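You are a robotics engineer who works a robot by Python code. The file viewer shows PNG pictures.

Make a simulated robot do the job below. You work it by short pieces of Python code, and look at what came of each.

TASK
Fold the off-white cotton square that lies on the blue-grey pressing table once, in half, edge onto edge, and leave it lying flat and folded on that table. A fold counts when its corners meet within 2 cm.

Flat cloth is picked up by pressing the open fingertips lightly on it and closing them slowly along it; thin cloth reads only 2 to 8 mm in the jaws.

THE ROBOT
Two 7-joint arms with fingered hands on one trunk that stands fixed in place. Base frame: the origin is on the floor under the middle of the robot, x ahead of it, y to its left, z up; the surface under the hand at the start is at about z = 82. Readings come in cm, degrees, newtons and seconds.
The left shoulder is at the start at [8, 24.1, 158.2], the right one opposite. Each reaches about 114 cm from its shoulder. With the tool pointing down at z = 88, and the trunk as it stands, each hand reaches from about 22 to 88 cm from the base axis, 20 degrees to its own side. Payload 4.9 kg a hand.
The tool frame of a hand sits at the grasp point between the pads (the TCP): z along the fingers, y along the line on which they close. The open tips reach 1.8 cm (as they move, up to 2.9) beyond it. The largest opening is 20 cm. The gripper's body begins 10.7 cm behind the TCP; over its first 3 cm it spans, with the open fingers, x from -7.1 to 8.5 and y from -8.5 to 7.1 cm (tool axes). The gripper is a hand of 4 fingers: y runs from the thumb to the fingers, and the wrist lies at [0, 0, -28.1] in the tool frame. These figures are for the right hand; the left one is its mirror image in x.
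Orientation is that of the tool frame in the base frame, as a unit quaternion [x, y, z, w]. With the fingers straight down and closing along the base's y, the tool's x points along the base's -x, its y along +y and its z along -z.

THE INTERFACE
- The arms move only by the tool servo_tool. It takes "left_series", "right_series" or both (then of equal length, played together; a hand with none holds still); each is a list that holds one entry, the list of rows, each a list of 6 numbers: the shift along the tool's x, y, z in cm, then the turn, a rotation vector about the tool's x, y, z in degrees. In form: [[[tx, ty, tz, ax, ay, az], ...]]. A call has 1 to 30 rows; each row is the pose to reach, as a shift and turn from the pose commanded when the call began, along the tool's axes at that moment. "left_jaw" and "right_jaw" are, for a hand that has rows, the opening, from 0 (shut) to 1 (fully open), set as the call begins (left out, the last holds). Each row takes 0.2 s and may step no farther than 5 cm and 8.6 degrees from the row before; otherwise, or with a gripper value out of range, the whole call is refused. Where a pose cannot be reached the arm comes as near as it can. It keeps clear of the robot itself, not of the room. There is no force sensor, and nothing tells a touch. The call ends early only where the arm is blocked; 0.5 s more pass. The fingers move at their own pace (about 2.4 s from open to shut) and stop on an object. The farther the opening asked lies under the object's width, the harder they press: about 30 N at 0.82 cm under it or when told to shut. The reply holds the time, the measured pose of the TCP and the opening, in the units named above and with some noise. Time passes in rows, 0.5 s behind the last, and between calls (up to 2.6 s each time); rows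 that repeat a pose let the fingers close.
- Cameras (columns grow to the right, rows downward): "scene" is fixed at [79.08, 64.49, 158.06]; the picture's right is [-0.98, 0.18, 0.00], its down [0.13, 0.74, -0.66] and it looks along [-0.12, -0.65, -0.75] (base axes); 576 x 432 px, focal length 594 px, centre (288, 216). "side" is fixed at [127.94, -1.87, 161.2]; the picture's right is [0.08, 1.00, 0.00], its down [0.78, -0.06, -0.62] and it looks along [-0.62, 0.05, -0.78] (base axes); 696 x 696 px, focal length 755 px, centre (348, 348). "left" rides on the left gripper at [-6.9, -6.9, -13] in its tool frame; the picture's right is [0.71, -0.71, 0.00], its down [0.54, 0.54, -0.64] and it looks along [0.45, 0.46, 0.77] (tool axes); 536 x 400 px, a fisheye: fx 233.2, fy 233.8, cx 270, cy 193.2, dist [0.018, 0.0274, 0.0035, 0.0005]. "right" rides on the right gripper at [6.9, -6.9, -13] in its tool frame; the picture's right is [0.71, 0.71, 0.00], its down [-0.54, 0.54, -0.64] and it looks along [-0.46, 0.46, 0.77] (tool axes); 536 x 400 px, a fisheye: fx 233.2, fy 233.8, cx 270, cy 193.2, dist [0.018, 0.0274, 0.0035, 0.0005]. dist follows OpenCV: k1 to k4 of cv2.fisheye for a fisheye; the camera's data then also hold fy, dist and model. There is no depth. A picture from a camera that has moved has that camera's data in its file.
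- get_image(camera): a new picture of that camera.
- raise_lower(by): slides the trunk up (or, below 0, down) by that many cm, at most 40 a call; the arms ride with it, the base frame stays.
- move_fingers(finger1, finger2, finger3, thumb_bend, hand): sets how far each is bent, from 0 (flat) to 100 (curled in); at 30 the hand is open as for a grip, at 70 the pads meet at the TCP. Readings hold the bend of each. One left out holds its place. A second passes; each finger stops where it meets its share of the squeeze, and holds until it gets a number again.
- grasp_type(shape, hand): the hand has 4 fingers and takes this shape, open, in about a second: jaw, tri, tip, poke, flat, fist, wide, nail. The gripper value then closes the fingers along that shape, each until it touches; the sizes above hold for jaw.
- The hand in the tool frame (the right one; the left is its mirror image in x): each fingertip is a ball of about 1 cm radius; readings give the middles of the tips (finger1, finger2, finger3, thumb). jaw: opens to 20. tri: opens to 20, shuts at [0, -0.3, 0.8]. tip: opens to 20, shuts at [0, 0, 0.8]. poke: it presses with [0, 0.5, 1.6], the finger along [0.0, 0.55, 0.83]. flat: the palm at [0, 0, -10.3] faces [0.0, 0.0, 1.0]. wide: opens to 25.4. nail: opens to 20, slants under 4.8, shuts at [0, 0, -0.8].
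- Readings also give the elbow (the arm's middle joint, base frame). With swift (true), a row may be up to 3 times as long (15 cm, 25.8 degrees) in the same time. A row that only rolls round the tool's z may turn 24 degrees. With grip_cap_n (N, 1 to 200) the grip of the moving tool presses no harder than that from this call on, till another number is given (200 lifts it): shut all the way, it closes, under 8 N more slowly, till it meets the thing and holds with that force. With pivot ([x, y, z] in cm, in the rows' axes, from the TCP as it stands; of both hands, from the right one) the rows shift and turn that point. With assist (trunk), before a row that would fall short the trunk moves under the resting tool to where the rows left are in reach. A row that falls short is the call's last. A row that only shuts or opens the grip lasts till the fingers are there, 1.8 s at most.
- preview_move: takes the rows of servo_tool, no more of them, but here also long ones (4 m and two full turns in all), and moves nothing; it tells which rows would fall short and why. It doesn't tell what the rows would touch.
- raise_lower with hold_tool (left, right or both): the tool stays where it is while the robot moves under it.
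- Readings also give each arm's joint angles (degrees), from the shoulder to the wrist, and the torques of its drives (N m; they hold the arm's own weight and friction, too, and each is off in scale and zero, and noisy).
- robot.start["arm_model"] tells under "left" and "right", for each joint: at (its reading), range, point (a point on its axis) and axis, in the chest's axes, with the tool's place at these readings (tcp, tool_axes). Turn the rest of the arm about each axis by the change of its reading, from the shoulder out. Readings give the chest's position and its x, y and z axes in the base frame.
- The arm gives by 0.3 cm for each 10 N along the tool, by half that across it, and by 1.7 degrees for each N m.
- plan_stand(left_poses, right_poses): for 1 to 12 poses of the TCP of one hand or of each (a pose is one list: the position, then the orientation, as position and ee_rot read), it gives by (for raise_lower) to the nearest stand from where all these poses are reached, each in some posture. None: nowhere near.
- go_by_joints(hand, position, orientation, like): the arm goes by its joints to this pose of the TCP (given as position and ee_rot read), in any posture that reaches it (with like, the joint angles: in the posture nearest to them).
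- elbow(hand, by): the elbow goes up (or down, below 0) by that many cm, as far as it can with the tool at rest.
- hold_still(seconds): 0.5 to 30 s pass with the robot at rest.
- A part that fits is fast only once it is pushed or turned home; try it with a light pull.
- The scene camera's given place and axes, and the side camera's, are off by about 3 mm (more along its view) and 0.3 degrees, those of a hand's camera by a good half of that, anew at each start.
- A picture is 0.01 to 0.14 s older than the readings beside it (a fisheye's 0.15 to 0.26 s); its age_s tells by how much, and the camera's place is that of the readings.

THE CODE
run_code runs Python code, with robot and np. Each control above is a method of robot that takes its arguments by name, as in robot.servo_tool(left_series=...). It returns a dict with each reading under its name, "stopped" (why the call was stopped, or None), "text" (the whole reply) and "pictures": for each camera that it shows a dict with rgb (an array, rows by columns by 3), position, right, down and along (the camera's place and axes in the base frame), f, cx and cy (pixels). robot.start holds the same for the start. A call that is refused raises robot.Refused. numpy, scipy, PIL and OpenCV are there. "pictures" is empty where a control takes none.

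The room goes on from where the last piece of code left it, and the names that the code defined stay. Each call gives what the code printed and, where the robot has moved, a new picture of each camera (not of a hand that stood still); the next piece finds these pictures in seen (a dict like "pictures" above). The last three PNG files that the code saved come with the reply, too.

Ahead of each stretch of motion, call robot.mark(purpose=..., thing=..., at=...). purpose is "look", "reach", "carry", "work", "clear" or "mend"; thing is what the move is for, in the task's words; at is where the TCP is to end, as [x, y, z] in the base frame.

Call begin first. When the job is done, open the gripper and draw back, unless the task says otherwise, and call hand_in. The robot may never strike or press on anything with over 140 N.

Request:
begin()

```text
The code runs in /workdir/runs/start0.
time: 0.0
left_position: [44.73, 21.41, 108.69]
left_ee_rot: [0.0, 1.0, 0.0, -0.001]
left_finger_gap: 20.0
left_shape: jaw
left_bend: [30.0, 30.0, 30.0, 30.0]
left_fingertips: [[-10.98, 0.03, 0.76], [-0.01, 10.96, 0.87], [11.02, -0.01, 0.82], [-0.03, -10.98, 0.79]]
left_joint angles: [93.7, -37.7, -75.8, 132.6, -40.8, -115.1, 48.4]
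left_joint torques: [0.18, -8.24, -10.75, 11.91, 0.01, 0.0, -0.01]
left_elbow: [13.52, -1.91, 122.12]
right_position: [66.32, -18.66, 103.04]
right_ee_rot: [0.0, 1.0, 0.0, 0.0]
right_finger_gap: 19.96
right_shape: jaw
right_bend: [30.0, 30.0, 30.0, 30.0]
right_fingertips: [[10.83, 0.09, 0.8], [0.03, 10.9, 0.83], [-10.9, 0.01, 0.85], [0.08, -11.0, 0.85]]
right_joint angles: [8.5, 20.6, -17.9, 95.3, 6.8, -114.7, -78.8]
right_joint torques: [0.81, 26.71, -0.92, 14.11, -0.38, -0.15, 0.25]
right_elbow: [27.5, -25.9, 117.55]
trunk travel left (down, up): [-60.0, 24.0]
chest position: [0.54, -0.26, 158.14]
chest axes: [[1.0, 0.0, -0.0034], [0.0, 1.0, 0.0008], [0.0034, -0.0008, 1.0]]
at 0 s; pictures: scene, right, left, side
```

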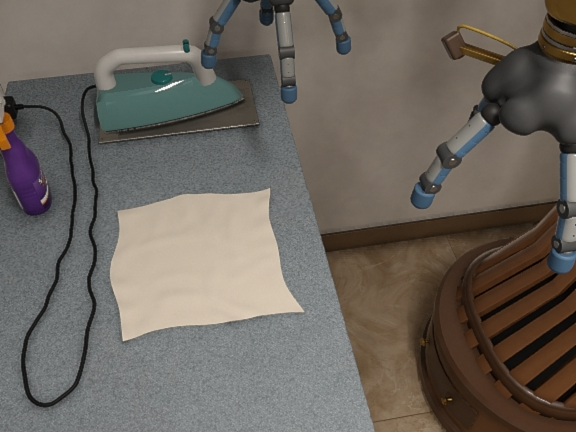

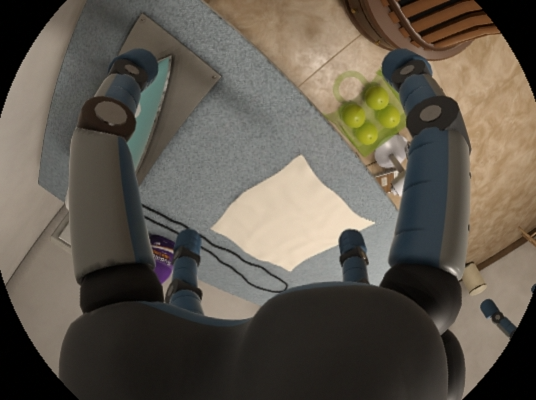

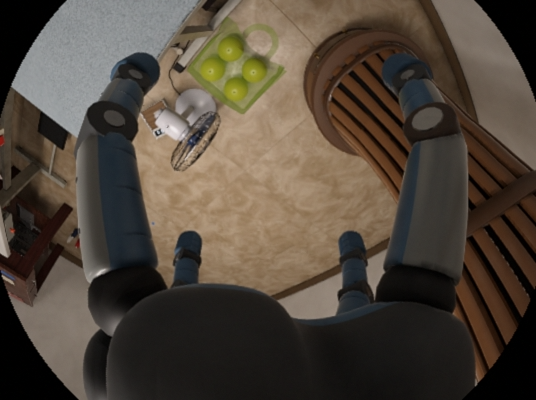

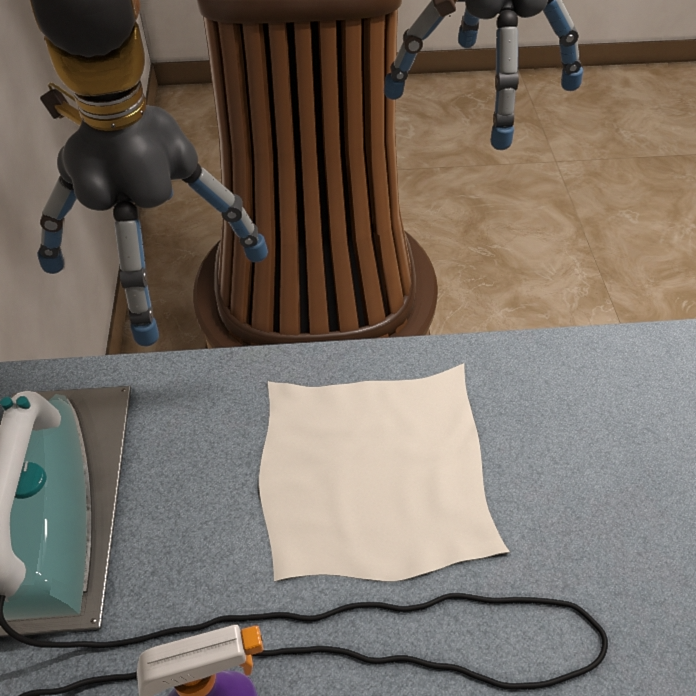

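```python
import cv2
from PIL import Image
S=robot.start
print(S.keys())
for k,p in S['pictures'].items():
    print(k,{kk:(vv if kk!='rgb' else vv.shape) for kk,vv in p.items()})
print(S['arm_model'])
def up(p,box,s,name):
    im=Image.fromarray(p['rgb']).crop(box)
    im=im.resize((im.width*s,im.height*s),Image.BICUBIC); im.save(name)
up(S['pictures']['side'],(230,340,540,610),4,'a.png')
up(S['pictures']['scene'],(90,160,330,360),5,'b.png')
```

```text
dict_keys(['stopped', 'text', 'time', 'left_position', 'left_ee_rot', 'left_finger_gap', 'left_shape', 'left_bend', 'left_fingertips', 'left_joint angles', 'left_joint torques', 'left_elbow', 'right_position', 'right_ee_rot', 'right_finger_gap', 'right_shape', 'right_bend', 'right_fingertips', 'right_joint angles', 'right_joint torques', 'right_elbow', 'trunk travel left (down, up)', 'chest position', 'chest axes', 'pictures', 'arm_model'])
scene {'position': array([ 79.08,  64.49, 158.06]), 'right': array([-0.9839,  0.1786,  0.    ]), 'down': array([ 0.1339,  0.7375, -0.6619]), 'along': array([-0.1182, -0.6513, -0.7496]), 'f': 593.5, 'cx': 288.0, 'cy': 216.0, 'age_s': 0.064, 'rgb': (432, 576, 3)}
right {'position': array([ 59.39, -25.52, 115.96]), 'right': array([-0.7072,  0.707 ,  0.0022]), 'down': array([0.5424, 0.5406, 0.6431]), 'along': array([ 0.4534,  0.456 , -0.7659]), 'f': 233.2, 'cx': 270.0, 'cy': 193.2, 'fy': 233.8, 'dist': array([0.018 , 0.0274, 0.0035, 0.0005]), 'model': 'fisheye', 'age_s': 0.245, 'rgb': (400, 536, 3)}
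left {'position': array([ 51.6 ,  14.58, 121.64]), 'right': array([-7.072e-01, -7.070e-01, -1.000e-04]), 'down': array([-0.5406,  0.5407,  0.6445]), 'along': array([-0.4557,  0.4559, -0.7646]), 'f': 233.2, 'cx': 270.0, 'cy': 193.2, 'fy': 233.8, 'dist': array([0.018 , 0.0274, 0.0035, 0.0005]), 'model': 'fisheye', 'age_s': 0.18, 'rgb': (400, 536, 3)}
side {'position': array([127.94,  -1.87, 161.2 ]), 'right': array([0.0788, 0.9969, 0.    ]), 'down': array([ 0.7785, -0.0615, -0.6246]), 'along': array([-0.6226,  0.0492, -0.781 ]), 'f': 755.3, 'cx': 348.0, 'cy': 348.0, 'age_s': 0.1, 'rgb': (696, 696, 3)}
{'left': {'at': [93.66, -37.68, -75.83, 132.64, -40.83, -115.12, 48.39], 'range': [[-107.0, 107.0], [-66.0, 124.0], [-147.0, 147.0], [2.0, 147.0], [-164.0, 164.0], [-115.0, 115.0], [-172.0, 172.0]], 'point': [[7.43, 24.22, 11.05], [7.47, 24.22, 0.02], [8.03, 16.02, -10.59], [13.29, -2.03, -35.95], [25.01, 4.77, -33.12], [43.95, 21.65, -21.11], [43.99, 21.64, -28.11]], 'axis': [[-0.0034, 0.0008, 1.0], [0.998, 0.0639, 0.0033], [-0.0417, 0.6106, 0.7908], [0.2914, -0.7497, 0.5942], [-0.6748, -0.6014, -0.4278], [0.6638, -0.7479, 0.0043], [-0.0056, 0.0007, 1.0]], 'slides': [False, False, False, False, False, False, False], 'tcp': [44.11, 21.63, -49.18], 'tool_axes': [[-1.0, 0.0003, -0.0056], [0.0003, 1.0, -0.0007], [0.0056, -0.0007, -1.0]]}, 'right': {'at': [8.51, 20.57, -17.89, 95.33, 6.8, -114.7, -78.82], 'range': [[-107.0, 107.0], [-66.0, 124.0], [-147.0, 147.0], [2.0, 147.0], [-164.0, 164.0], [-115.0, 115.0], [-172.0, 172.0]], 'point': [[7.43, -23.96, 11.09], [7.47, -23.97, 0.06], [12.17, -24.68, -12.49], [26.98, -25.62, -40.36], [40.52, -23.44, -38.5], [65.48, -18.49, -26.63], [65.52, -18.5, -33.63]], 'axis': [[0.0034, -0.0008, -1.0], [-0.1481, -0.989, 0.0003], [0.3507, -0.0528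, -0.935], [0.1432, -0.9836, 0.1092], [0.8889, 0.1764, 0.4228], [0.1937, -0.9811, 0.002], [0.0057, -0.0009, -1.0]], 'slides': [False, False, False, False, False, False, False], 'tcp': [65.64, -18.51, -54.7], 'tool_axes': [[-1.0, 0.0002, -0.0057], [0.0002, 1.0, -0.0009], [0.0057, -0.0009, -1.0]]}}
at 0 s; pictures: a.png, b.png
```

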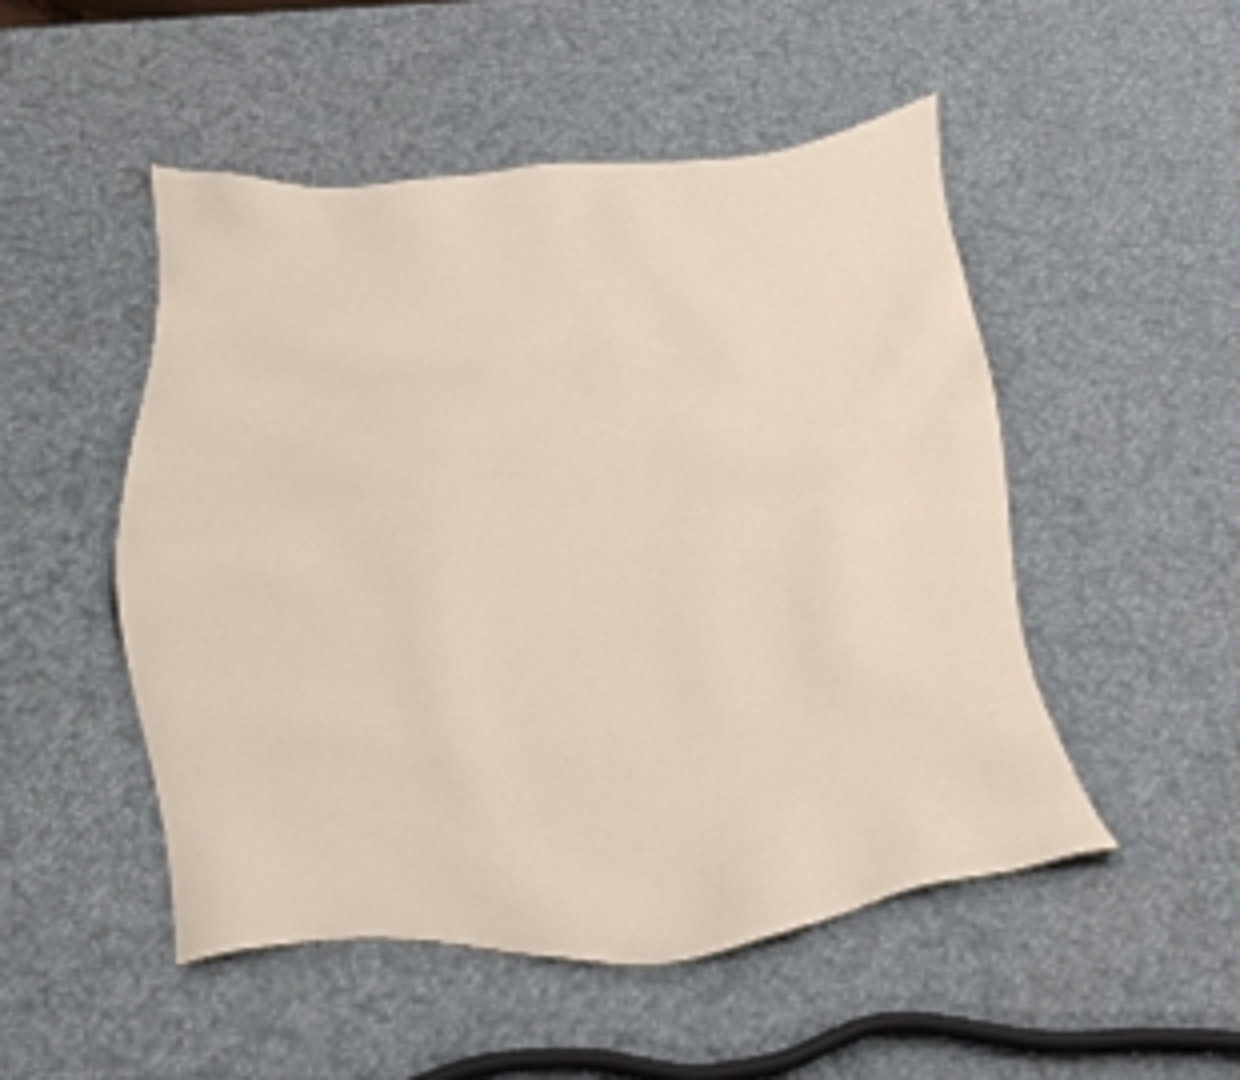

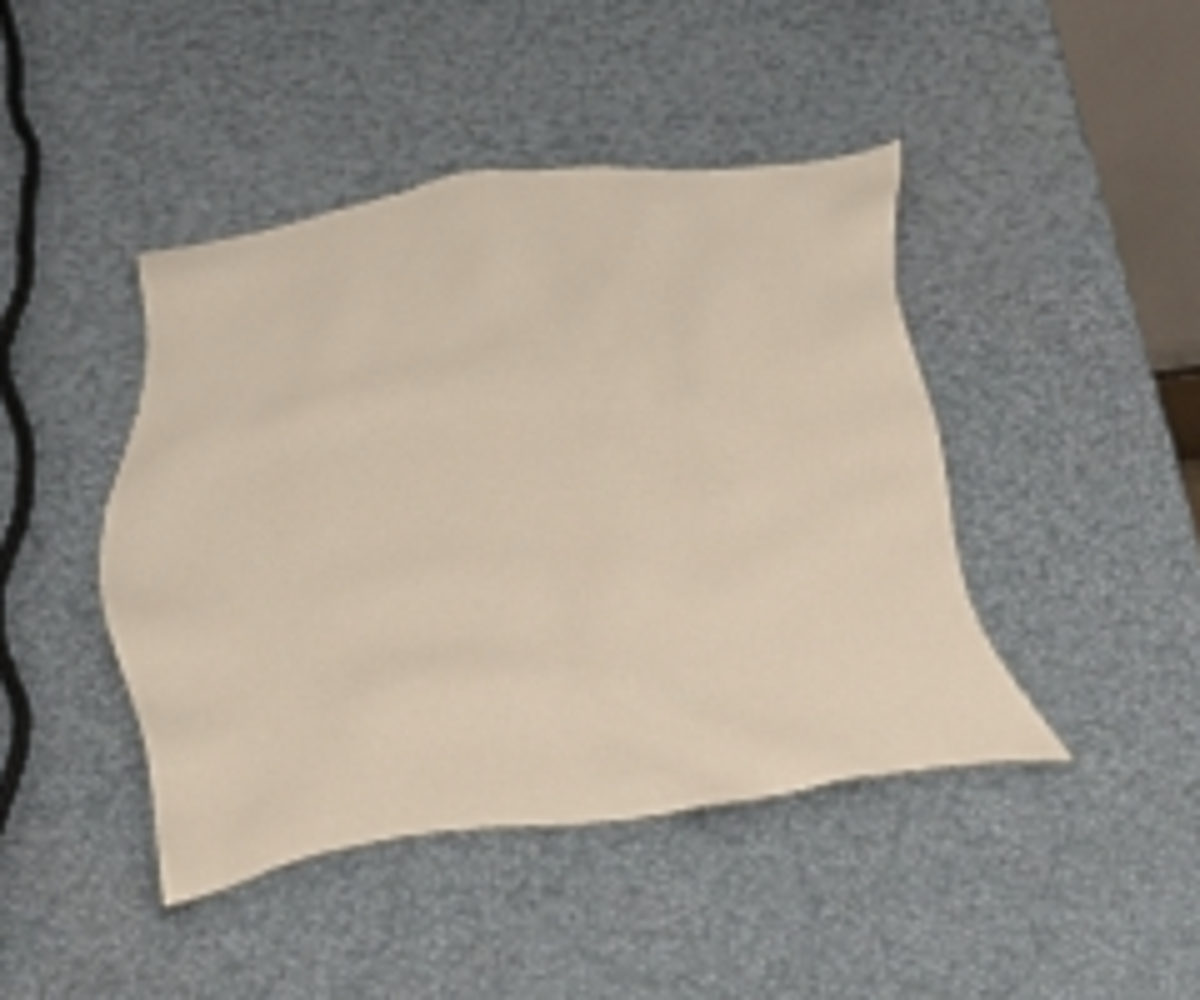

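```python
from scipy.spatial.transform import Rotation as Rot
def ray(p,u,v):
    if p.get('model')=='fisheye':
        K=np.array([[p['f'],0,p['cx']],[0,p['fy'],p['cy']],[0,0,1]])
        x,y=cv2.fisheye.undistortPoints(np.array([[[u,v]]],float),K,np.array(p['dist'],float))[0,0]
    else:
        x=(u-p['cx'])/p['f']; y=(v-p['cy'])/p['f']
    d=x*np.array(p['right'])+y*np.array(p['down'])+np.array(p['along'])
    return np.array(p['position'],float), d/np.linalg.norm(d)
def proj(p,X):
    d=np.array(X,float)-p['position']
    c=np.array([d@p['right'],d@p['down'],d@p['along']])
    if p.get('model')=='fisheye':
        r=np.hypot(c[0],c[1]); th=np.arctan2(r,c[2]); k=p['dist']
        td=th*(1+k[0]*th**2+k[1]*th**4+k[2]*th**6+k[3]*th**8)
        return np.array([p['cx']+p['f']*td*c[0]/r,p['cy']+p['fy']*td*c[1]/r])
    return np.array([p['cx']+p['f']*c[0]/c[2],p['cy']+p['f']*c[1]/c[2]])
def onz(p,u,v,z):
    o,d=ray(p,u,v); return o+d*(z-o[2])/d[2]
def tri(rs):
    A=np.zeros((3,3));b=np.zeros(3)
    for o,d in rs:
        M=np.eye(3)-np.outer(d,d);A+=M;b+=M@o
    X=np.linalg.solve(A,b)
    return X,[np.linalg.norm(np.cross(X-o,d)) for o,d in rs]
P=S['pictures']
side={'A':(153,164),'B':(937,93),'C':(1118,848),'D':(177,965)}
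scene={'A':(900,140),'B':(1072,758),'C':(165,906),'D':(139,255)}
np.set_printoptions(precision=2,suppress=True)
for k in 'ABCD':
    us=(230+side[k][0]/4-.5,340+side[k][1]/4-.5); uc=(90+scene[k][0]/5-.5,160+scene[k][1]/5-.5)
    X,e=tri([ray(P['side'],*us),ray(P['scene'],*uc)])
    print(k,X,e,onz(P['side'],*us,82),onz(P['scene'],*uc,82),proj(P['right'],X))
up(P['right'],(190,130,400,300),5,'a.png')
for uv in [(130,388),(102,628),(0,362),(695,319),(450,597),(606,645),(250,616),(350,606)]:
    print(uv,onz(P['side'],*uv,82))
```

```text
A [69.49 -7.82 82.7 ] [np.float64(0.36146323404132946), np.float64(0.3614632340413453)] [69.37 -7.69 82.  ] [69.12 -8.86 82.  ] [301.92 154.87]
B [68.43 17.97 82.34] [np.float64(0.30229738309743204), np.float64(0.30229738309741216)] [68.5  18.18 82.  ] [68.14 17.53 82.  ] [376.03 222.92]
C [94.92 18.29 82.6 ] [np.float64(0.256065721147205), np.float64(0.2560657211472017)] [94.9  18.58 82.  ] [94.85 17.75 82.  ] [291.01 271.68]
D [95.98 -7.55 82.27] [np.float64(0.3315127641027817), np.float64(0.33151276410277813)] [96.17 -7.38 82.  ] [95.81 -8.1  82.  ] [210.62 228.68]
(130, 388) [ 69.17 -25.39  82.  ]
(102, 628) [ 99.81 -25.2   82.  ]
(0, 362) [ 63.54 -42.97  82.  ]
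(695, 319) [63.46 51.44 82.  ]
(450, 597) [99.43 11.26 82.  ]
(606, 645) [105.6   26.33  82.  ]
(250, 616) [99.77 -9.92 82.  ]
(350, 606) [99.55  0.59 82.  ]
at 0 s; pictures: a.png
```

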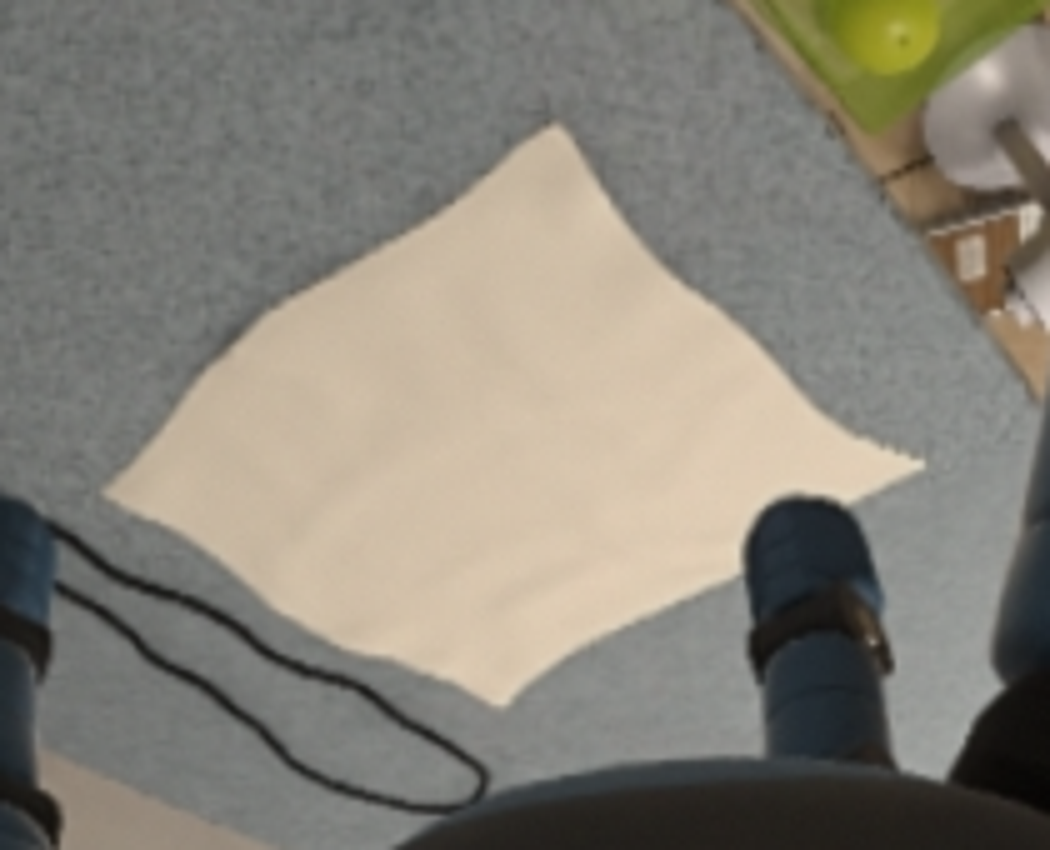

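```python
def topview(p,z=82.3,x0=58,x1=118,y0=-25,y1=35,s=16):
    xs=x0+(np.arange(int((x1-x0)*s))+.5)/s; ys=y0+(np.arange(int((y1-y0)*s))+.5)/s
    X,Y=np.meshgrid(xs,ys,indexing='ij')
    d=np.stack([X,Y,np.full_like(X,z)],-1)-p['position']
    c0,c1,c2=d@p['right'],d@p['down'],d@p['along']
    if p.get('model')=='fisheye':
        r=np.hypot(c0,c1); th=np.arctan2(r,c2); k=p['dist']
        td=th*(1+k[0]*th**2+k[1]*th**4+k[2]*th**6+k[3]*th**8)
        u=p['cx']+p['f']*td*c0/r; v=p['cy']+p['fy']*td*c1/r
    else:
        u=p['cx']+p['f']*c0/c2; v=p['cy']+p['f']*c1/c2
    im=cv2.remap(p['rgb'],u.astype('f4'),v.astype('f4'),cv2.INTER_CUBIC)
    return im
def grid(im,x0,x1,y0,y1,s,step=5):
    im=im.copy()
    for x in np.arange(np.ceil(x0/step)*step,x1,step):
        r=int((x-x0)*s); im[r,::3]=(255,0,0); cv2.putText(im,'%g'%x,(2,r-2),0,.45,(255,255,0),1)
    for y in np.arange(np.ceil(y0/step)*step,y1,step):
        c=int((y-y0)*s); im[::3,c]=(255,0,0); cv2.putText(im,'%g'%y,(c+2,12),0,.45,(255,255,0),1)
    return im
def tv(p,z=82.3,box=(60,104,-16,28),s=20,step=5):
    return grid(topview(p,z,*box,s),*box,s,step)
Image.fromarray(np.hstack([tv(P['side']),tv(P['scene'])])).save('a.png')
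print('bottle base',onz(P['scene'],36,203,82),onz(P['scene'],50,200,82),onz(P['scene'],38,215,82))
print('nozzle',tri([ray(P['side'],255,638),ray(P['scene'],3,122)]))
def Rq(q): return Rot.from_quat(q)
R0=Rot.from_quat([0,1,0,0])
def ori(tilt=0,yaw=0,roll=0):
    # tilt>0: fingers point away from robot
    return Rot.from_euler('z',yaw,degrees=True)*Rot.from_euler('y',-tilt,degrees=True)*Rot.from_euler('x',roll,degrees=True)*R0
def rows_from(p0,r0,poses):
    return [list(map(float,np.r_[r0.inv().apply(np.array(p)-p0),(r0.inv()*r).as_rotvec(degrees=True)])) for p,r in poses]
cmd={h:(np.array(S[h+'_position']),Rq(S[h+'_ee_rot'])) for h in('left','right')}
for t in (5,7,9):
    print(t,robot.plan_stand(left_poses=[[93.6,13.5,83.8]+list(ori(t).as_quat())],right_poses=[[94.2,-2.6,83.8]+list(ori(t).as_quat())])['text'])
```

```text
bottle base [109.77 -12.42  82.  ] [107.43 -12.72  82.  ] [109.16  -9.47  82.  ]
nozzle (array([108.14,  -7.9 , 102.81]), [np.float64(0.8269468001356604), np.float64(0.8269468001356621)])
5 by: None
7 by: None
9 by: None
at 0 s; pictures: scene, side, a.png
```

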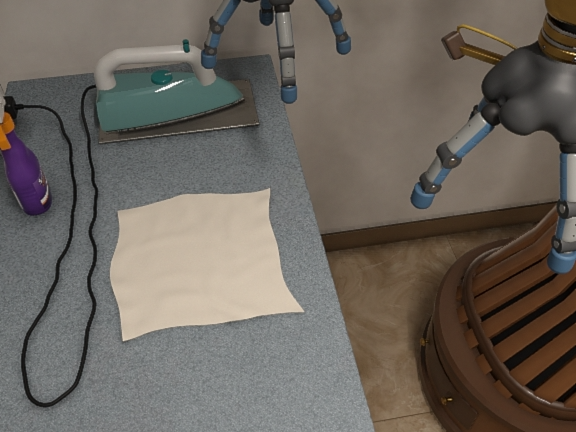

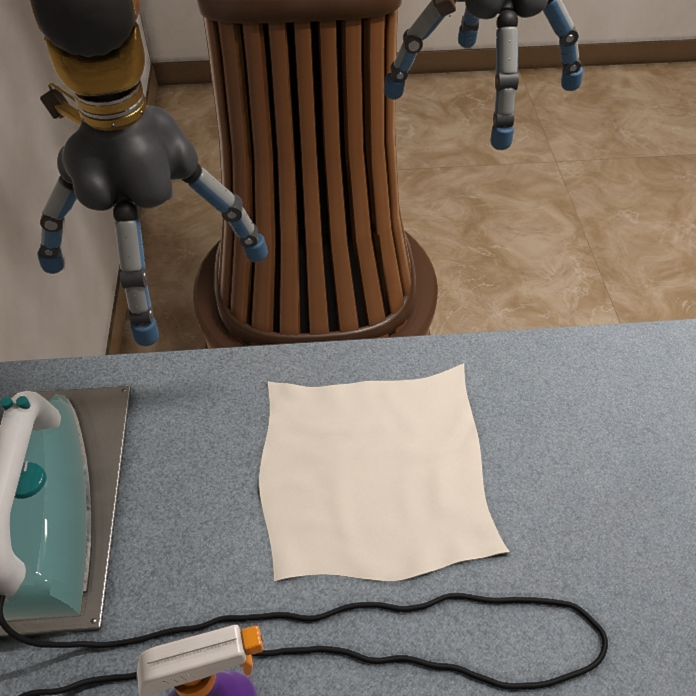

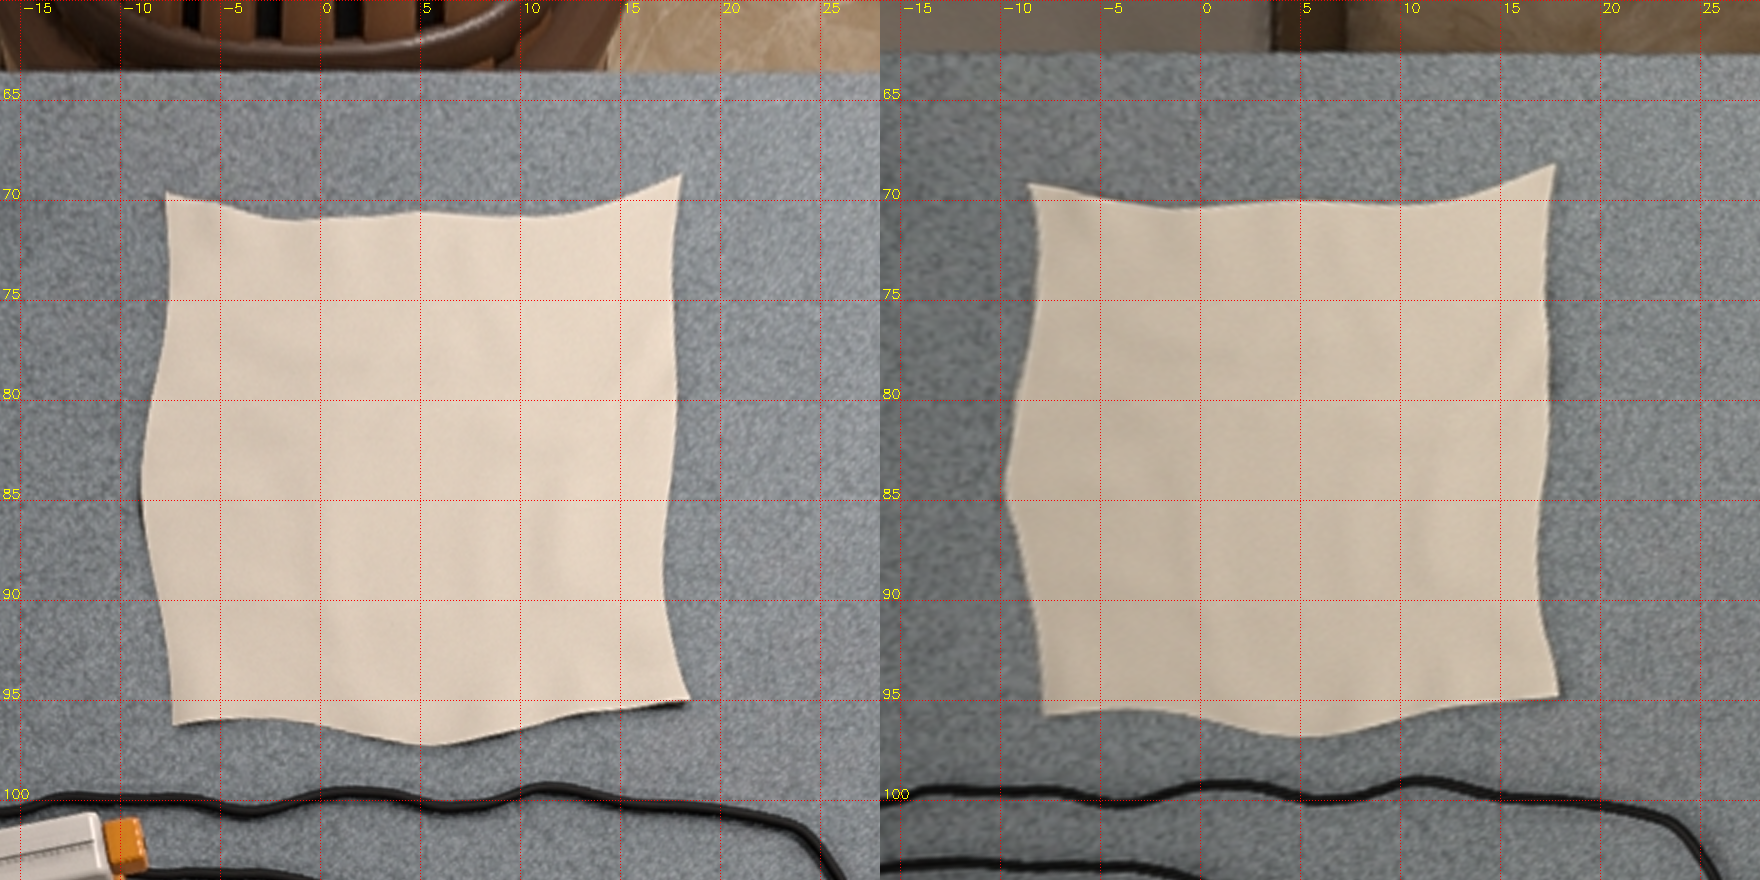

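```python
def ps(l=None,r=None):
    kw={}
    if l: kw['left_poses']=[list(map(float,p))+list(map(float,o.as_quat())) for p,o in l]
    if r: kw['right_poses']=[list(map(float,p))+list(map(float,o.as_quat())) for p,o in r]
    return robot.plan_stand(**kw)['text']
for t in (0,5,7,9,12,15,20):
    print(t,'R',[ps(r=[([x,-2.6,83.8],ori(t))]) for x in (88,90,92,94.2)],'L',[ps(l=[([x,13.5,83.8],ori(t))]) for x in (90,92,93.6)])
def prev(l=None,r=None):
    kw={}
    if l: kw['left_series']=[rows_from(*cmd['left'],l)]
    if r: kw['right_series']=[rows_from(*cmd['right'],r)]
    return robot.preview_move(**kw)['text']
for sep in (24,20,18,16,14):
    print(sep,prev(l=[([72,5.3+sep/2,100],ori(0))],r=[([72,5.3-sep/2,100],ori(0))]))
```

```text
0 R ['by: None', 'by: None', 'by: None', 'by: None'] L ['by: None', 'by: None', 'by: None']
5 R ['by: -40.0', 'by: None', 'by: None', 'by: None'] L ['by: -40.0', 'by: None', 'by: None']
7 R ['by: -40.0', 'by: -40.0', 'by: None', 'by: None'] L ['by: -40.0', 'by: -40.0', 'by: None']
9 R ['by: -40.0', 'by: -40.0', 'by: None', 'by: None'] L ['by: -40.0', 'by: -40.0', 'by: -50.0']
12 R ['by: -40.0', 'by: -40.0', 'by: -40.0', 'by: None'] L ['by: -40.0', 'by: -40.0', 'by: -40.0']
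15 R ['by: -40.0', 'by: -40.0', 'by: -40.0', 'by: -50.0'] L ['by: -40.0', 'by: -40.0', 'by: -40.0']
20 R ['by: -40.0', 'by: -40.0', 'by: -40.0', 'by: -40.0'] L ['by: -40.0', 'by: -40.0', 'by: -40.0']
24 left hand would fall short: row 1 (row 1: joint 1 at its end (1 is at the shoulder); short by 19.4 cm and 0.0 degrees; another posture of the arm reaches the last pose; with assist the robot looks for a place from which the rows are in reach)
left fingertips at the last pose, as now bent (base frame): [[83.0, 17.4, 99.3], [72.0, 28.4, 99.3], [61.0, 17.4, 99.3], [72.0, 6.4, 99.3]]
right fingertips at the last pose, as now bent (base frame): [[61.0, -6.6, 99.2], [71.9, 4.3, 99.2], [82.8, -6.6, 99.2], [71.9, -17.6, 99.2]]
20 left hand would fall short: row 1 (row 1: joint 1 at its end (1 is at the shoulder); short by 19.1 cm and 0.0 degrees; another posture of the arm reaches the last pose; with assist the robot looks for a place from which the rows are in reach)
left fingertips at the last pose, as now bent (base frame): [[83.0, 15.4, 99.3], [72.0, 26.4, 99.3], [61.0, 15.4, 99.3], [72.0, 4.4, 99.3]]
right fingertips at the last pose, as now bent (base frame): [[61.0, -4.6, 99.2], [71.9, 6.3, 99.2], [82.8, -4.6, 99.2], [71.9, -15.6, 99.2]]
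18 left hand would fall short: row 1 (row 1: joint 1 at its end (1 is at the shoulder); short by 18.7 cm and 0.0 degrees; another posture of the arm reaches the last pose; with assist the robot looks for a place from which the rows are in reach)
left fingertips at the last pose, as now bent (base frame): [[83.0, 14.4, 99.3], [72.0, 25.4, 99.3], [61.0, 14.4, 99.3], [72.0, 3.4, 99.3]]
right fingertips at the last pose, as now bent (base frame): [[61.0, -3.6, 99.2], [71.9, 7.3, 99.2], [82.8, -3.6, 99.2], [71.9, -14.6, 99.2]]
16 left hand would fall short: row 1 (row 1: joint 1 at its end (1 is at the shoulder); short by 18.8 cm and 0.0 degrees; another posture of the arm reaches the last pose; with assist the robot looks for a place from which the rows are in reach)
left fingertips at the last pose, as now bent (base frame): [[83.0, 13.4, 99.3], [72.0, 24.4, 99.3], [61.0, 13.4, 99.3], [72.0, 2.4, 99.3]]
right fingertips at the last pose, as now bent (base frame): [[61.0, -2.6, 99.2], [71.9, 8.3, 99.2], [82.8, -2.6, 99.2], [71.9, -13.6, 99.2]]
14 left hand would fall short: row 1 (row 1: joint 1 at its end (1 is at the shoulder); short by 18.4 cm and 0.0 degrees; another posture of the arm reaches the last pose; with assist the robot looks for a place from which the rows are in reach)
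left fingertips at the last pose, as now bent (base frame): [[83.0, 12.4, 99.3], [72.0, 23.4, 99.3], [61.0, 12.4, 99.3], [72.0, 1.4, 99.3]]
right fingertips at the last pose, as now bent (base frame): [[61.0, -1.6, 99.2], [71.9, 9.3, 99.2], [82.8, -1.6, 99.2], [71.9, -12.6, 99.2]]
at 0 s; pictures: scene, side
```

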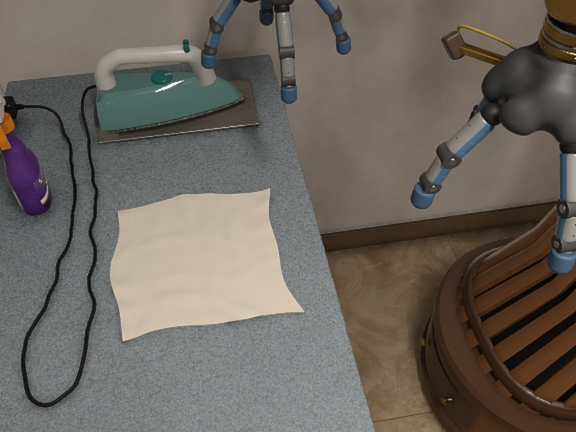

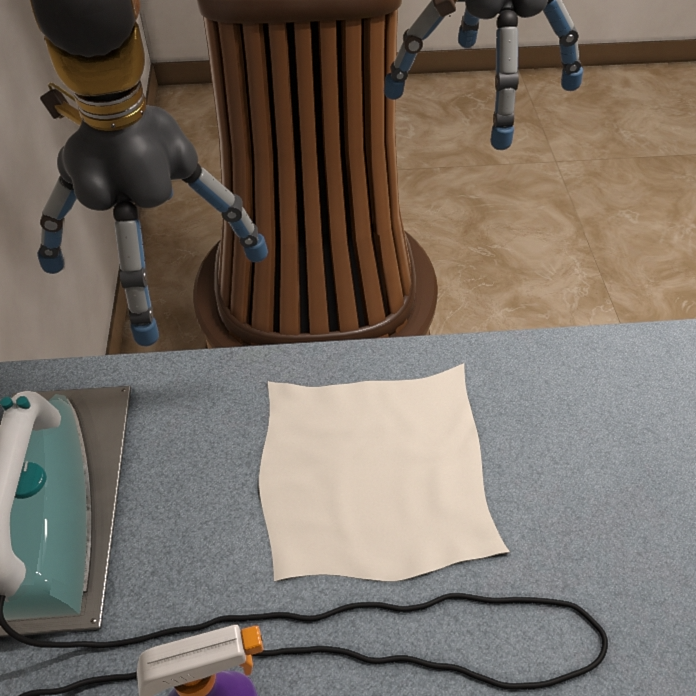

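```python
for dz in (40,46):
  for t in (0,5,7,9,12):
    for x in (92,94.2):
        print(dz,t,x,prev(r=[([80,-10,115],ori(t)),([x,-2.6,83.8+dz],ori(t))]).split('\n')[0][:200])
AM=S['arm_model']
def fk(h,q,chest=None,axes=None):
    m=AM[h]; chest=np.array(S['chest position']) if chest is None else np.array(chest)
    axes=np.array(S['chest axes']) if axes is None else np.array(axes)
    R=np.eye(3);t=np.zeros(3);pts=[]
    for i in range(7):
        a=np.array(m['axis'][i]);a/=np.linalg.norm(a);p=np.array(m['point'][i])
        pts.append(R@p+t)
        Ri=Rot.from_rotvec(a*np.radians(q[i]-m['at'][i])).as_matrix()
        t=t+R@(p-Ri@p);R=R@Ri
    tcp=R@np.array(m['tcp'])+t; Rt=R@np.array(m['tool_axes']).T
    W=lambda v: chest+axes.T@v
    return W(tcp),Rot.from_matrix(axes.T@Rt),[W(p) for p in pts]
for h in('left','right'):
    p,r,pts=fk(h,AM[h]['at']);print(p,r.as_quat(),np.array(pts))
for q4 in (2,10,20,30,40):
    p,r,pts=fk('right',[0,20,0,q4,0,-90,0]);print(q4,np.linalg.norm(pts[5]-pts[1]))
```

```text
40 0 92 right hand would fall short: row 2 (row 2: the arm is stretched; short by 0.5 cm and 0.0 degrees; no clear posture reaches the last pose from here; it does with the tool turned by [0.0, -15.0, 0.0] de
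40 0 94.2 right hand would fall short: row 2 (row 2: the arm is stretched; short by 3.0 cm and 0.0 degrees; no clear posture reaches the last pose from here; it does with the tool turned by [21.0, -21.0, 0.0] d
40 5 92 every row is in reach
40 5 94.2 every row is in reach
40 7 92 every row is in reach
40 7 94.2 every row is in reach
40 9 92 every row is in reach
40 9 94.2 every row is in reach
40 12 92 every row is in reach
40 12 94.2 every row is in reach
46 0 92 every row is in reach
46 0 94.2 right hand would fall short: row 2 (row 2: the arm is stretched; short by 3.3 cm and 0.0 degrees; no clear posture reaches the last pose from here; it does with the tool turned by [21.0, -21.0, 0.0] d
46 5 92 every row is in reach
46 5 94.2 every row is in reach
46 7 92 every row is in reach
46 7 94.2 every row is in reach
46 9 92 every row is in reach
46 9 94.2 every row is in reach
46 12 92 every row is in reach
46 12 94.2 every row is in reach
[ 44.48  21.41 108.83] [0. 1. 0. 0.] [[  8.01  23.95 169.18]
 [  8.01  23.96 158.15]
 [  8.53  15.77 147.54]
 [ 13.71  -2.26 122.14]
 [ 25.44   4.54 124.94]
 [ 44.42  21.41 136.9 ]
 [ 44.43  21.4  129.9 ]]
[ 65.99 -18.73 103.2 ] [ 0.  1. -0.  0.] [[  8.01 -24.23 169.19]
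 [  8.01 -24.23 158.16]
 [ 12.67 -24.93 145.59]
 [ 27.38 -25.85 117.67]
 [ 40.93 -23.67 119.48]
 [ 65.93 -18.73 131.27]
 [ 65.95 -18.73 124.27]]
2 86.13878873545244
10 86.40191506411863
20 86.13984772476391
30 85.22324607599516
40 83.65912027188149
at 0 s; pictures: scene, side
```

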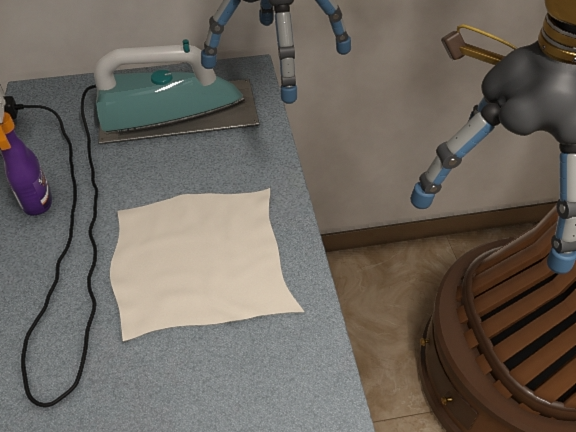

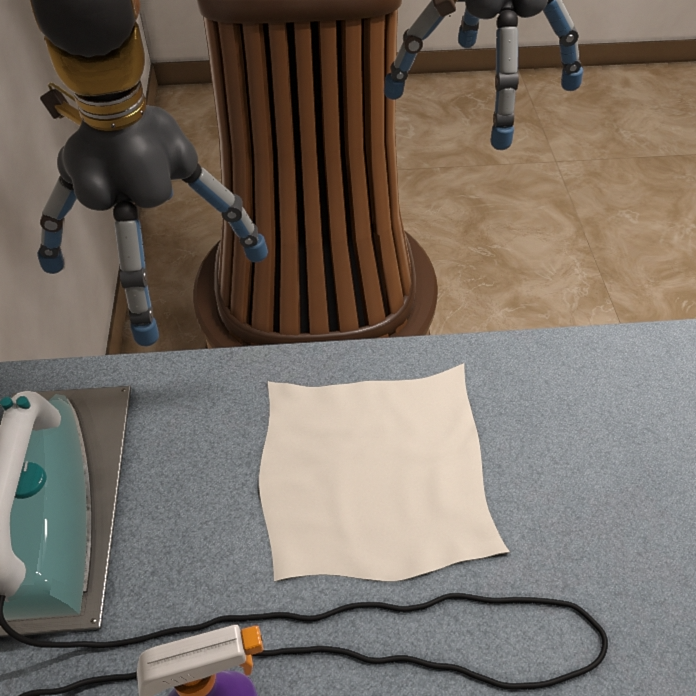

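```python
from scipy.optimize import least_squares
print('wall',onz(P['side'],122,260,0),onz(P['side'],108,350,0),onz(P['scene'],330,250,0),onz(P['scene'],490,232,0))
def ik(h,p,r,q0,chest=None,w=0.01):
    lo,hi=np.array(AM[h]['range']).T
    def f(q):
        pp,rr,_=fk(h,q,chest)
        return np.r_[pp-p,(rr*r.inv()).as_rotvec(degrees=True)*.5,w*(q-q0)]
    s=least_squares(f,np.clip(q0,lo+.1,hi-.1),bounds=(lo,hi))
    pp,rr,pts=fk(h,s.x,chest)
    return s.x,np.linalg.norm(pp-p),pts[3]
c40=np.array(S['chest position'])-[0,0,40]
for h,p,q0 in (('left',[76,20,101],[0,35,-15,70,5,-100,90]),('left',[83,17,98],[0,45,-15,50,5,-90,90]),('right',[83,-5,98],[10,45,-15,50,5,-90,-80])):
    print(h,p,ik(h,np.array(p),ori(8),np.array(q0,float)),ik(h,np.array(p),ori(8),np.array(q0,float),c40))
q,_,_=ik('left',np.array([80,19,100]),ori(8),np.array([0,40,-15,60,5,-95,90.]))
qa=np.array(AM['left']['at'])
for s in np.linspace(0,1,9):
    p,r,pts=fk('left',qa+(q-qa)*s);print(p,r.apply([0,0,1]),r.apply([0,1,0]),pts[3])
```

```text
wall [-39.78 -56.93   0.  ] [ -5.03 -57.01   0.  ] [ 42.92 -55.21   0.  ] [-13.49 -53.04   0.  ]
left [76, 20, 101] (array([  3.89,  26.84, -10.79,  81.46,   4.07, -99.9 ,  97.07]), np.float64(0.0036336392928104986), array([ 31.83,  24.8 , 120.09])) (array([  34.23,   75.4 ,  -59.58,   93.33,   68.17, -115.  ,  137.83]), np.float64(0.028996022400532707), array([ 46.24,  45.64, 108.91]))
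left [83, 17, 98] (array([  0.54,  36.93, -11.56,  60.69,   5.64, -89.13,  99.51]), np.float64(0.004568667252164018), array([ 38.13,  23.41, 124.84])) (array([  22.87,   71.13,  -51.03,   78.55,   53.72, -115.  ,  127.49]), np.float64(0.03604163780089194), array([ 49.03,  37.76, 106.15]))
right [83, -5, 98] (array([ -7.05,  41.24, -17.19,  53.9 ,   8.42, -86.3 , -69.11]), np.float64(0.0022010590061712857), array([ 40.07, -19.04, 127.13])) (array([  10.4 ,   71.65,  -48.41,   73.11,   49.37, -115.  ,  -47.  ]), np.float64(0.03481304225148612), array([ 51.17, -29.01, 106.68]))
[ 44.48  21.41 108.83] [ 0.  0. -1.] [0. 1. 0.] [ 13.71  -2.26 122.14]
[ 42.88  22.58 101.47] [-0.08  0.07 -0.99] [0.09 0.99 0.07] [  9.08   3.36 118.26]
[42.49 25.7  95.56] [-0.13  0.15 -0.98] [0.14 0.98 0.13] [  6.98  10.06 115.46]
[44.26 29.78 91.51] [-0.14  0.22 -0.97] [0.17 0.97 0.19] [  7.58  16.83 113.82]
[48.61 33.45 89.53] [-0.12  0.26 -0.96] [0.16 0.96 0.24] [ 10.72  22.71 113.34]
[55.34 35.23 89.58] [-0.07  0.26 -0.96] [0.12 0.96 0.25] [ 15.89  26.85 114.04]
[63.66 33.87 91.48] [-0.    0.23 -0.97] [0.08 0.97 0.23] [ 22.33  28.65 115.85]
[72.37 28.56 95.01] [ 0.07  0.14 -0.99] [0.03 0.99 0.14] [ 29.12  27.82 118.7 ]
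[ 80.  19. 100.] [ 0.14 -0.   -0.99] [0. 1. 0.] [ 35.31  24.41 122.5 ]
at 0 s; pictures: none, as the robot has not moved
```

```python
def show(r,hands=('left','right')):
    print('t',r['time'],'stopped',r['stopped'],'chest',r['chest position'])
    for h in hands:
        R=Rq(r[h+'_ee_rot']);p=np.array(r[h+'_position'])
        print(h,p,'z',R.apply([0,0,1]).round(3).tolist(),'gap',r[h+'_finger_gap'],'bend',r[h+'_bend'])
        print('   tips',np.array(r[h+'_fingertips']).tolist())
        print('   q',r[h+'_joint angles'],'tau',r[h+'_joint torques'])
robot.mark(purpose='reach',thing='off-white cotton square (far corners)',at=[93.6,14.6,83.9])
r=robot.grasp_type(shape='tip',hand='left')
r=robot.grasp_type(shape='tip',hand='right')
show(r)
r=robot.go_by_joints(hand='left',position=[78,21,102],orientation=list(map(float,ori(8).as_quat())),like=[3,30,-11,76,4,-98,97])
show(r)
cmd['left']=(np.array([78,21,102.]),ori(8))
```

```text
t 1.8 stopped None chest [0.55, -0.26, 158.14]
left [ 44.7   21.42 108.71] z [-0.002, 0.002, -1.0] gap 19.98 bend [0.0, 30.0, 0.0, 30.0]
   tips [[-14.56, -0.02, -1.3], [-0.01, 10.96, 0.87], [14.6, -0.02, -1.27], [-0.03, -10.98, 0.79]]
   q [93.6, -37.7, -75.9, 132.7, -40.9, -115.2, 48.4] tau [0.16, -8.36, -10.8, 11.69, 0.04, -0.01, -0.01]
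right [ 66.35 -18.62 103.04] z [0.0, 0.002, -1.0] gap 19.96 bend [0.0, 30.0, 0.0, 30.0]
   tips [[14.47, -0.02, -1.23], [0.03, 10.9, 0.83], [-14.64, 0.0, -1.21], [0.08, -11.0, 0.85]]
   q [8.5, 20.6, -17.9, 95.2, 6.9, -114.7, -78.8] tau [0.94, 27.26, -1.58, 12.98, -0.23, -0.01, 0.23]
t 8.9 stopped None chest [0.65, 0.02, 158.11]
left [ 78.06  21.05 102.03] z [0.136, 0.002, -0.991] gap 19.98 bend [0.0, 30.0, 0.0, 30.0]
   tips [[-14.56, -0.02, -1.3], [-0.01, 10.96, 0.87], [14.6, -0.02, -1.27], [-0.03, -10.98, 0.79]]
   q [3.8, 29.1, -9.8, 79.6, 4.1, -100.3, 96.0] tau [0.73, 22.2, 1.18, 16.44, -0.06, 0.31, -0.06]
right [ 66.27 -18.57 102.97] z [0.0, 0.0, -1.0] gap 19.95 bend [0.0, 30.0, 0.0, 30.0]
   tips [[14.59, -0.01, -1.27], [0.03, 10.9, 0.83], [-14.66, 0.0, -1.37], [0.08, -11.0, 0.85]]
   q [8.5, 20.5, -17.9, 95.6, 6.8, -114.9, -78.8] tau [1.22, 26.66, -0.57, 13.41, -0.25, -0.21, 0.16]
at 9 s; pictures: scene, left, side
```

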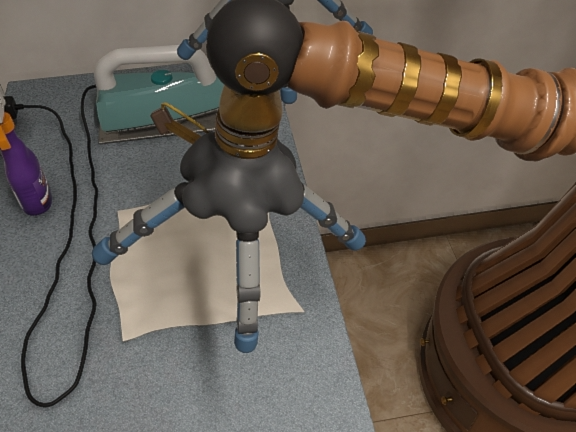

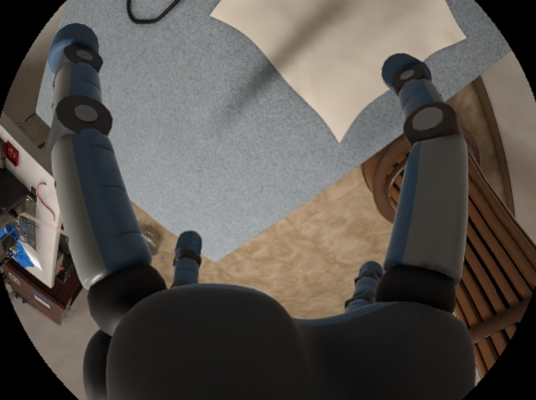

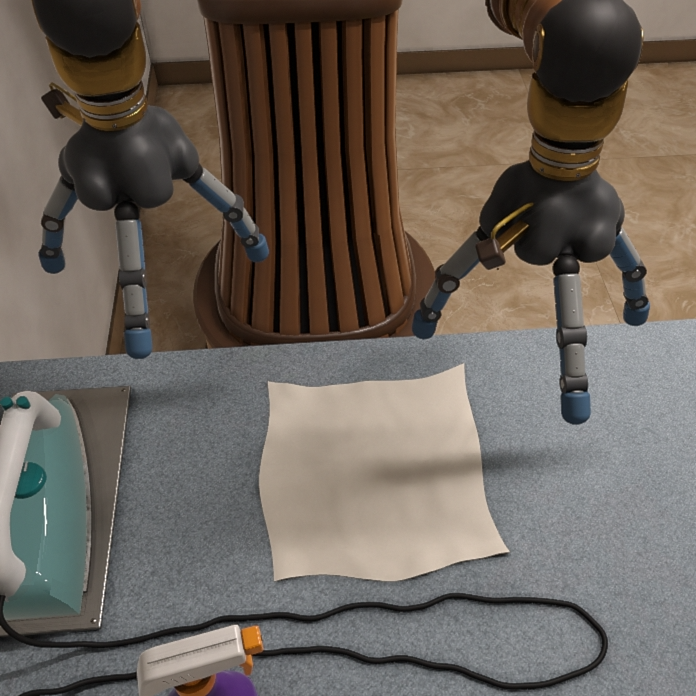

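```python
L1=seen['left']
def mask_cloth(rgb):
    a=rgb.astype(float); return a[...,0]-a[...,2]
def corner(p,uv,rad=14,inner=2.0):
    # fit two lines to the cloth outline near uv, return their crossing
    s=6;u0,v0=int(uv[0])-rad-2,int(uv[1])-rad-2
    g=p['rgb'].astype('f4')[...,0]
    M=np.array([[1/s,0,u0],[0,1/s,v0]],'f4');n=(2*rad+4)*s
    g=cv2.warpAffine(g,M,(n,n),flags=cv2.INTER_CUBIC|cv2.WARP_INVERSE_MAP,borderMode=cv2.BORDER_REPLICATE)
    g=cv2.GaussianBlur(g,(0,0),3)
    th=(np.percentile(g,93)+np.percentile(g,40))/2
    cs,_=cv2.findContours((g>th).astype('u1'),cv2.RETR_EXTERNAL,cv2.CHAIN_APPROX_NONE)
    c=max(cs,key=cv2.contourArea)[:,0]/s+[u0,v0]
    d=np.linalg.norm(c-uv,axis=1);i=d.argmin();c=np.roll(c,len(c)//2-i,0);m=len(c)//2
    d=np.linalg.norm(c-c[m],axis=1);ok=(d>inner)&(d<rad*.7);idx=np.arange(len(c))
    A=[];b=[]
    for sel in (ok&(idx<m),ok&(idx>m)):
        pts=c[sel];mu=pts.mean(0);nrm=np.linalg.svd(pts-mu)[2][1];A.append(nrm);b.append(nrm@mu)
    return np.linalg.solve(A,b)
C0={'A':[69.4,-7.8,82.3],'B':[68.4,18,82.3],'C':[94.9,18.3,82.3],'D':[96,-7.6,82.3]}
obs={}
for nm,p,ks in(('side',P['side'],'ABCD'),('scene',P['scene'],'ABCD'),('r0',P['right'],'ABCD'),('l1',L1,'ABC')):
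    for k in ks:
        g=proj(p,C0[k])
        try: uv=corner(p,g,rad=12 if nm!='r0' else 9)
        except Exception as e: print(nm,k,e);continue
        obs[nm,k]=(p,uv);print(nm,k,g,uv,onz(p,*uv,82.2))
for k in 'ABC':
    print(k,tri([ray(obs[n,k][0],*obs[n,k][1]) for n in('r0','l1')]),tri([ray(obs[n,k][0],*obs[n,k][1]) for n in('r0','l1','side','scene')]))
Image.fromarray(np.hstack([tv(L1),tv(P['right'])])).save('a.png')
up(L1,(120,0,520,200),4,'b.png')
```

```text
side A [266.7  379.46] [267.25 380.79] [69.56 -7.74 82.2 ]
side B [462.56 360.94] [463.54 362.48] [68.6  18.11 82.2 ]
side C [506.93 550.65] [509.13 550.87] [94.91 18.56 82.2 ]
side D [271.48 578.32] [273.92 580.4 ] [96.22 -7.35 82.2 ]
scene A [268.86 190.77] [270.47 187.5 ] [68.98 -8.64 82.2 ]
scene B [302.82 312.95] [304.04 311.17] [68.15 17.66 82.2 ]
scene C [121.72 343.06] [122.25 340.74] [94.85 17.87 82.2 ]
scene D [115.78 211.59] [117.08 210.55] [95.81 -7.9  82.2 ]
r0 A [302.15 153.39] [301.59 153.68] [69.53 -7.77 82.2 ]
r0 B [376.14 222.81] [375.75 222.47] [68.44 17.93 82.2 ]
r0 C [291.03 270.73] [289.62 271.31] [95.47 18.37 82.2 ]
r0 D [210.37 228.71] [210.18 228.19] [95.98 -7.68 82.2 ]
l1 A [467.52  37.53] [466.3   37.52] [69.48 -7.67 82.2 ]
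l1 B [340.89 142.76] [338.92 143.23] [68.5 18.3 82.2]
l1 C [210.83  13.93] [209.11  15.05] [95.02 18.58 82.2 ]
A (array([69.5 , -7.72, 82.15]), [np.float64(0.04921971812306268), np.float64(0.049219718123065206)]) (array([69.4 , -7.85, 82.41]), [np.float64(0.07414385175661545), np.float64(0.28086876275955425), np.float64(0.27208259477039565), np.float64(0.5542082026904163)])
B (array([68.46, 18.29, 81.97]), [np.float64(0.06281931411900228), np.float64(0.06281931411900339)]) (array([68.43, 18.05, 82.25]), [np.float64(0.11216740344889964), np.float64(0.25788698317830633), np.float64(0.18155632060785448), np.float64(0.3906404377534893)])
C (array([95.25, 18.47, 82.16]), [np.float64(0.23958850052665945), np.float64(0.239588500526648)]) (array([94.98, 18.29, 82.53]), [np.float64(0.34069505834659924), np.float64(0.25952984340573443), np.float64(0.19252654258329385), np.float64(0.2872605513979657)])
at 9 s; pictures: a.png, b.png
```

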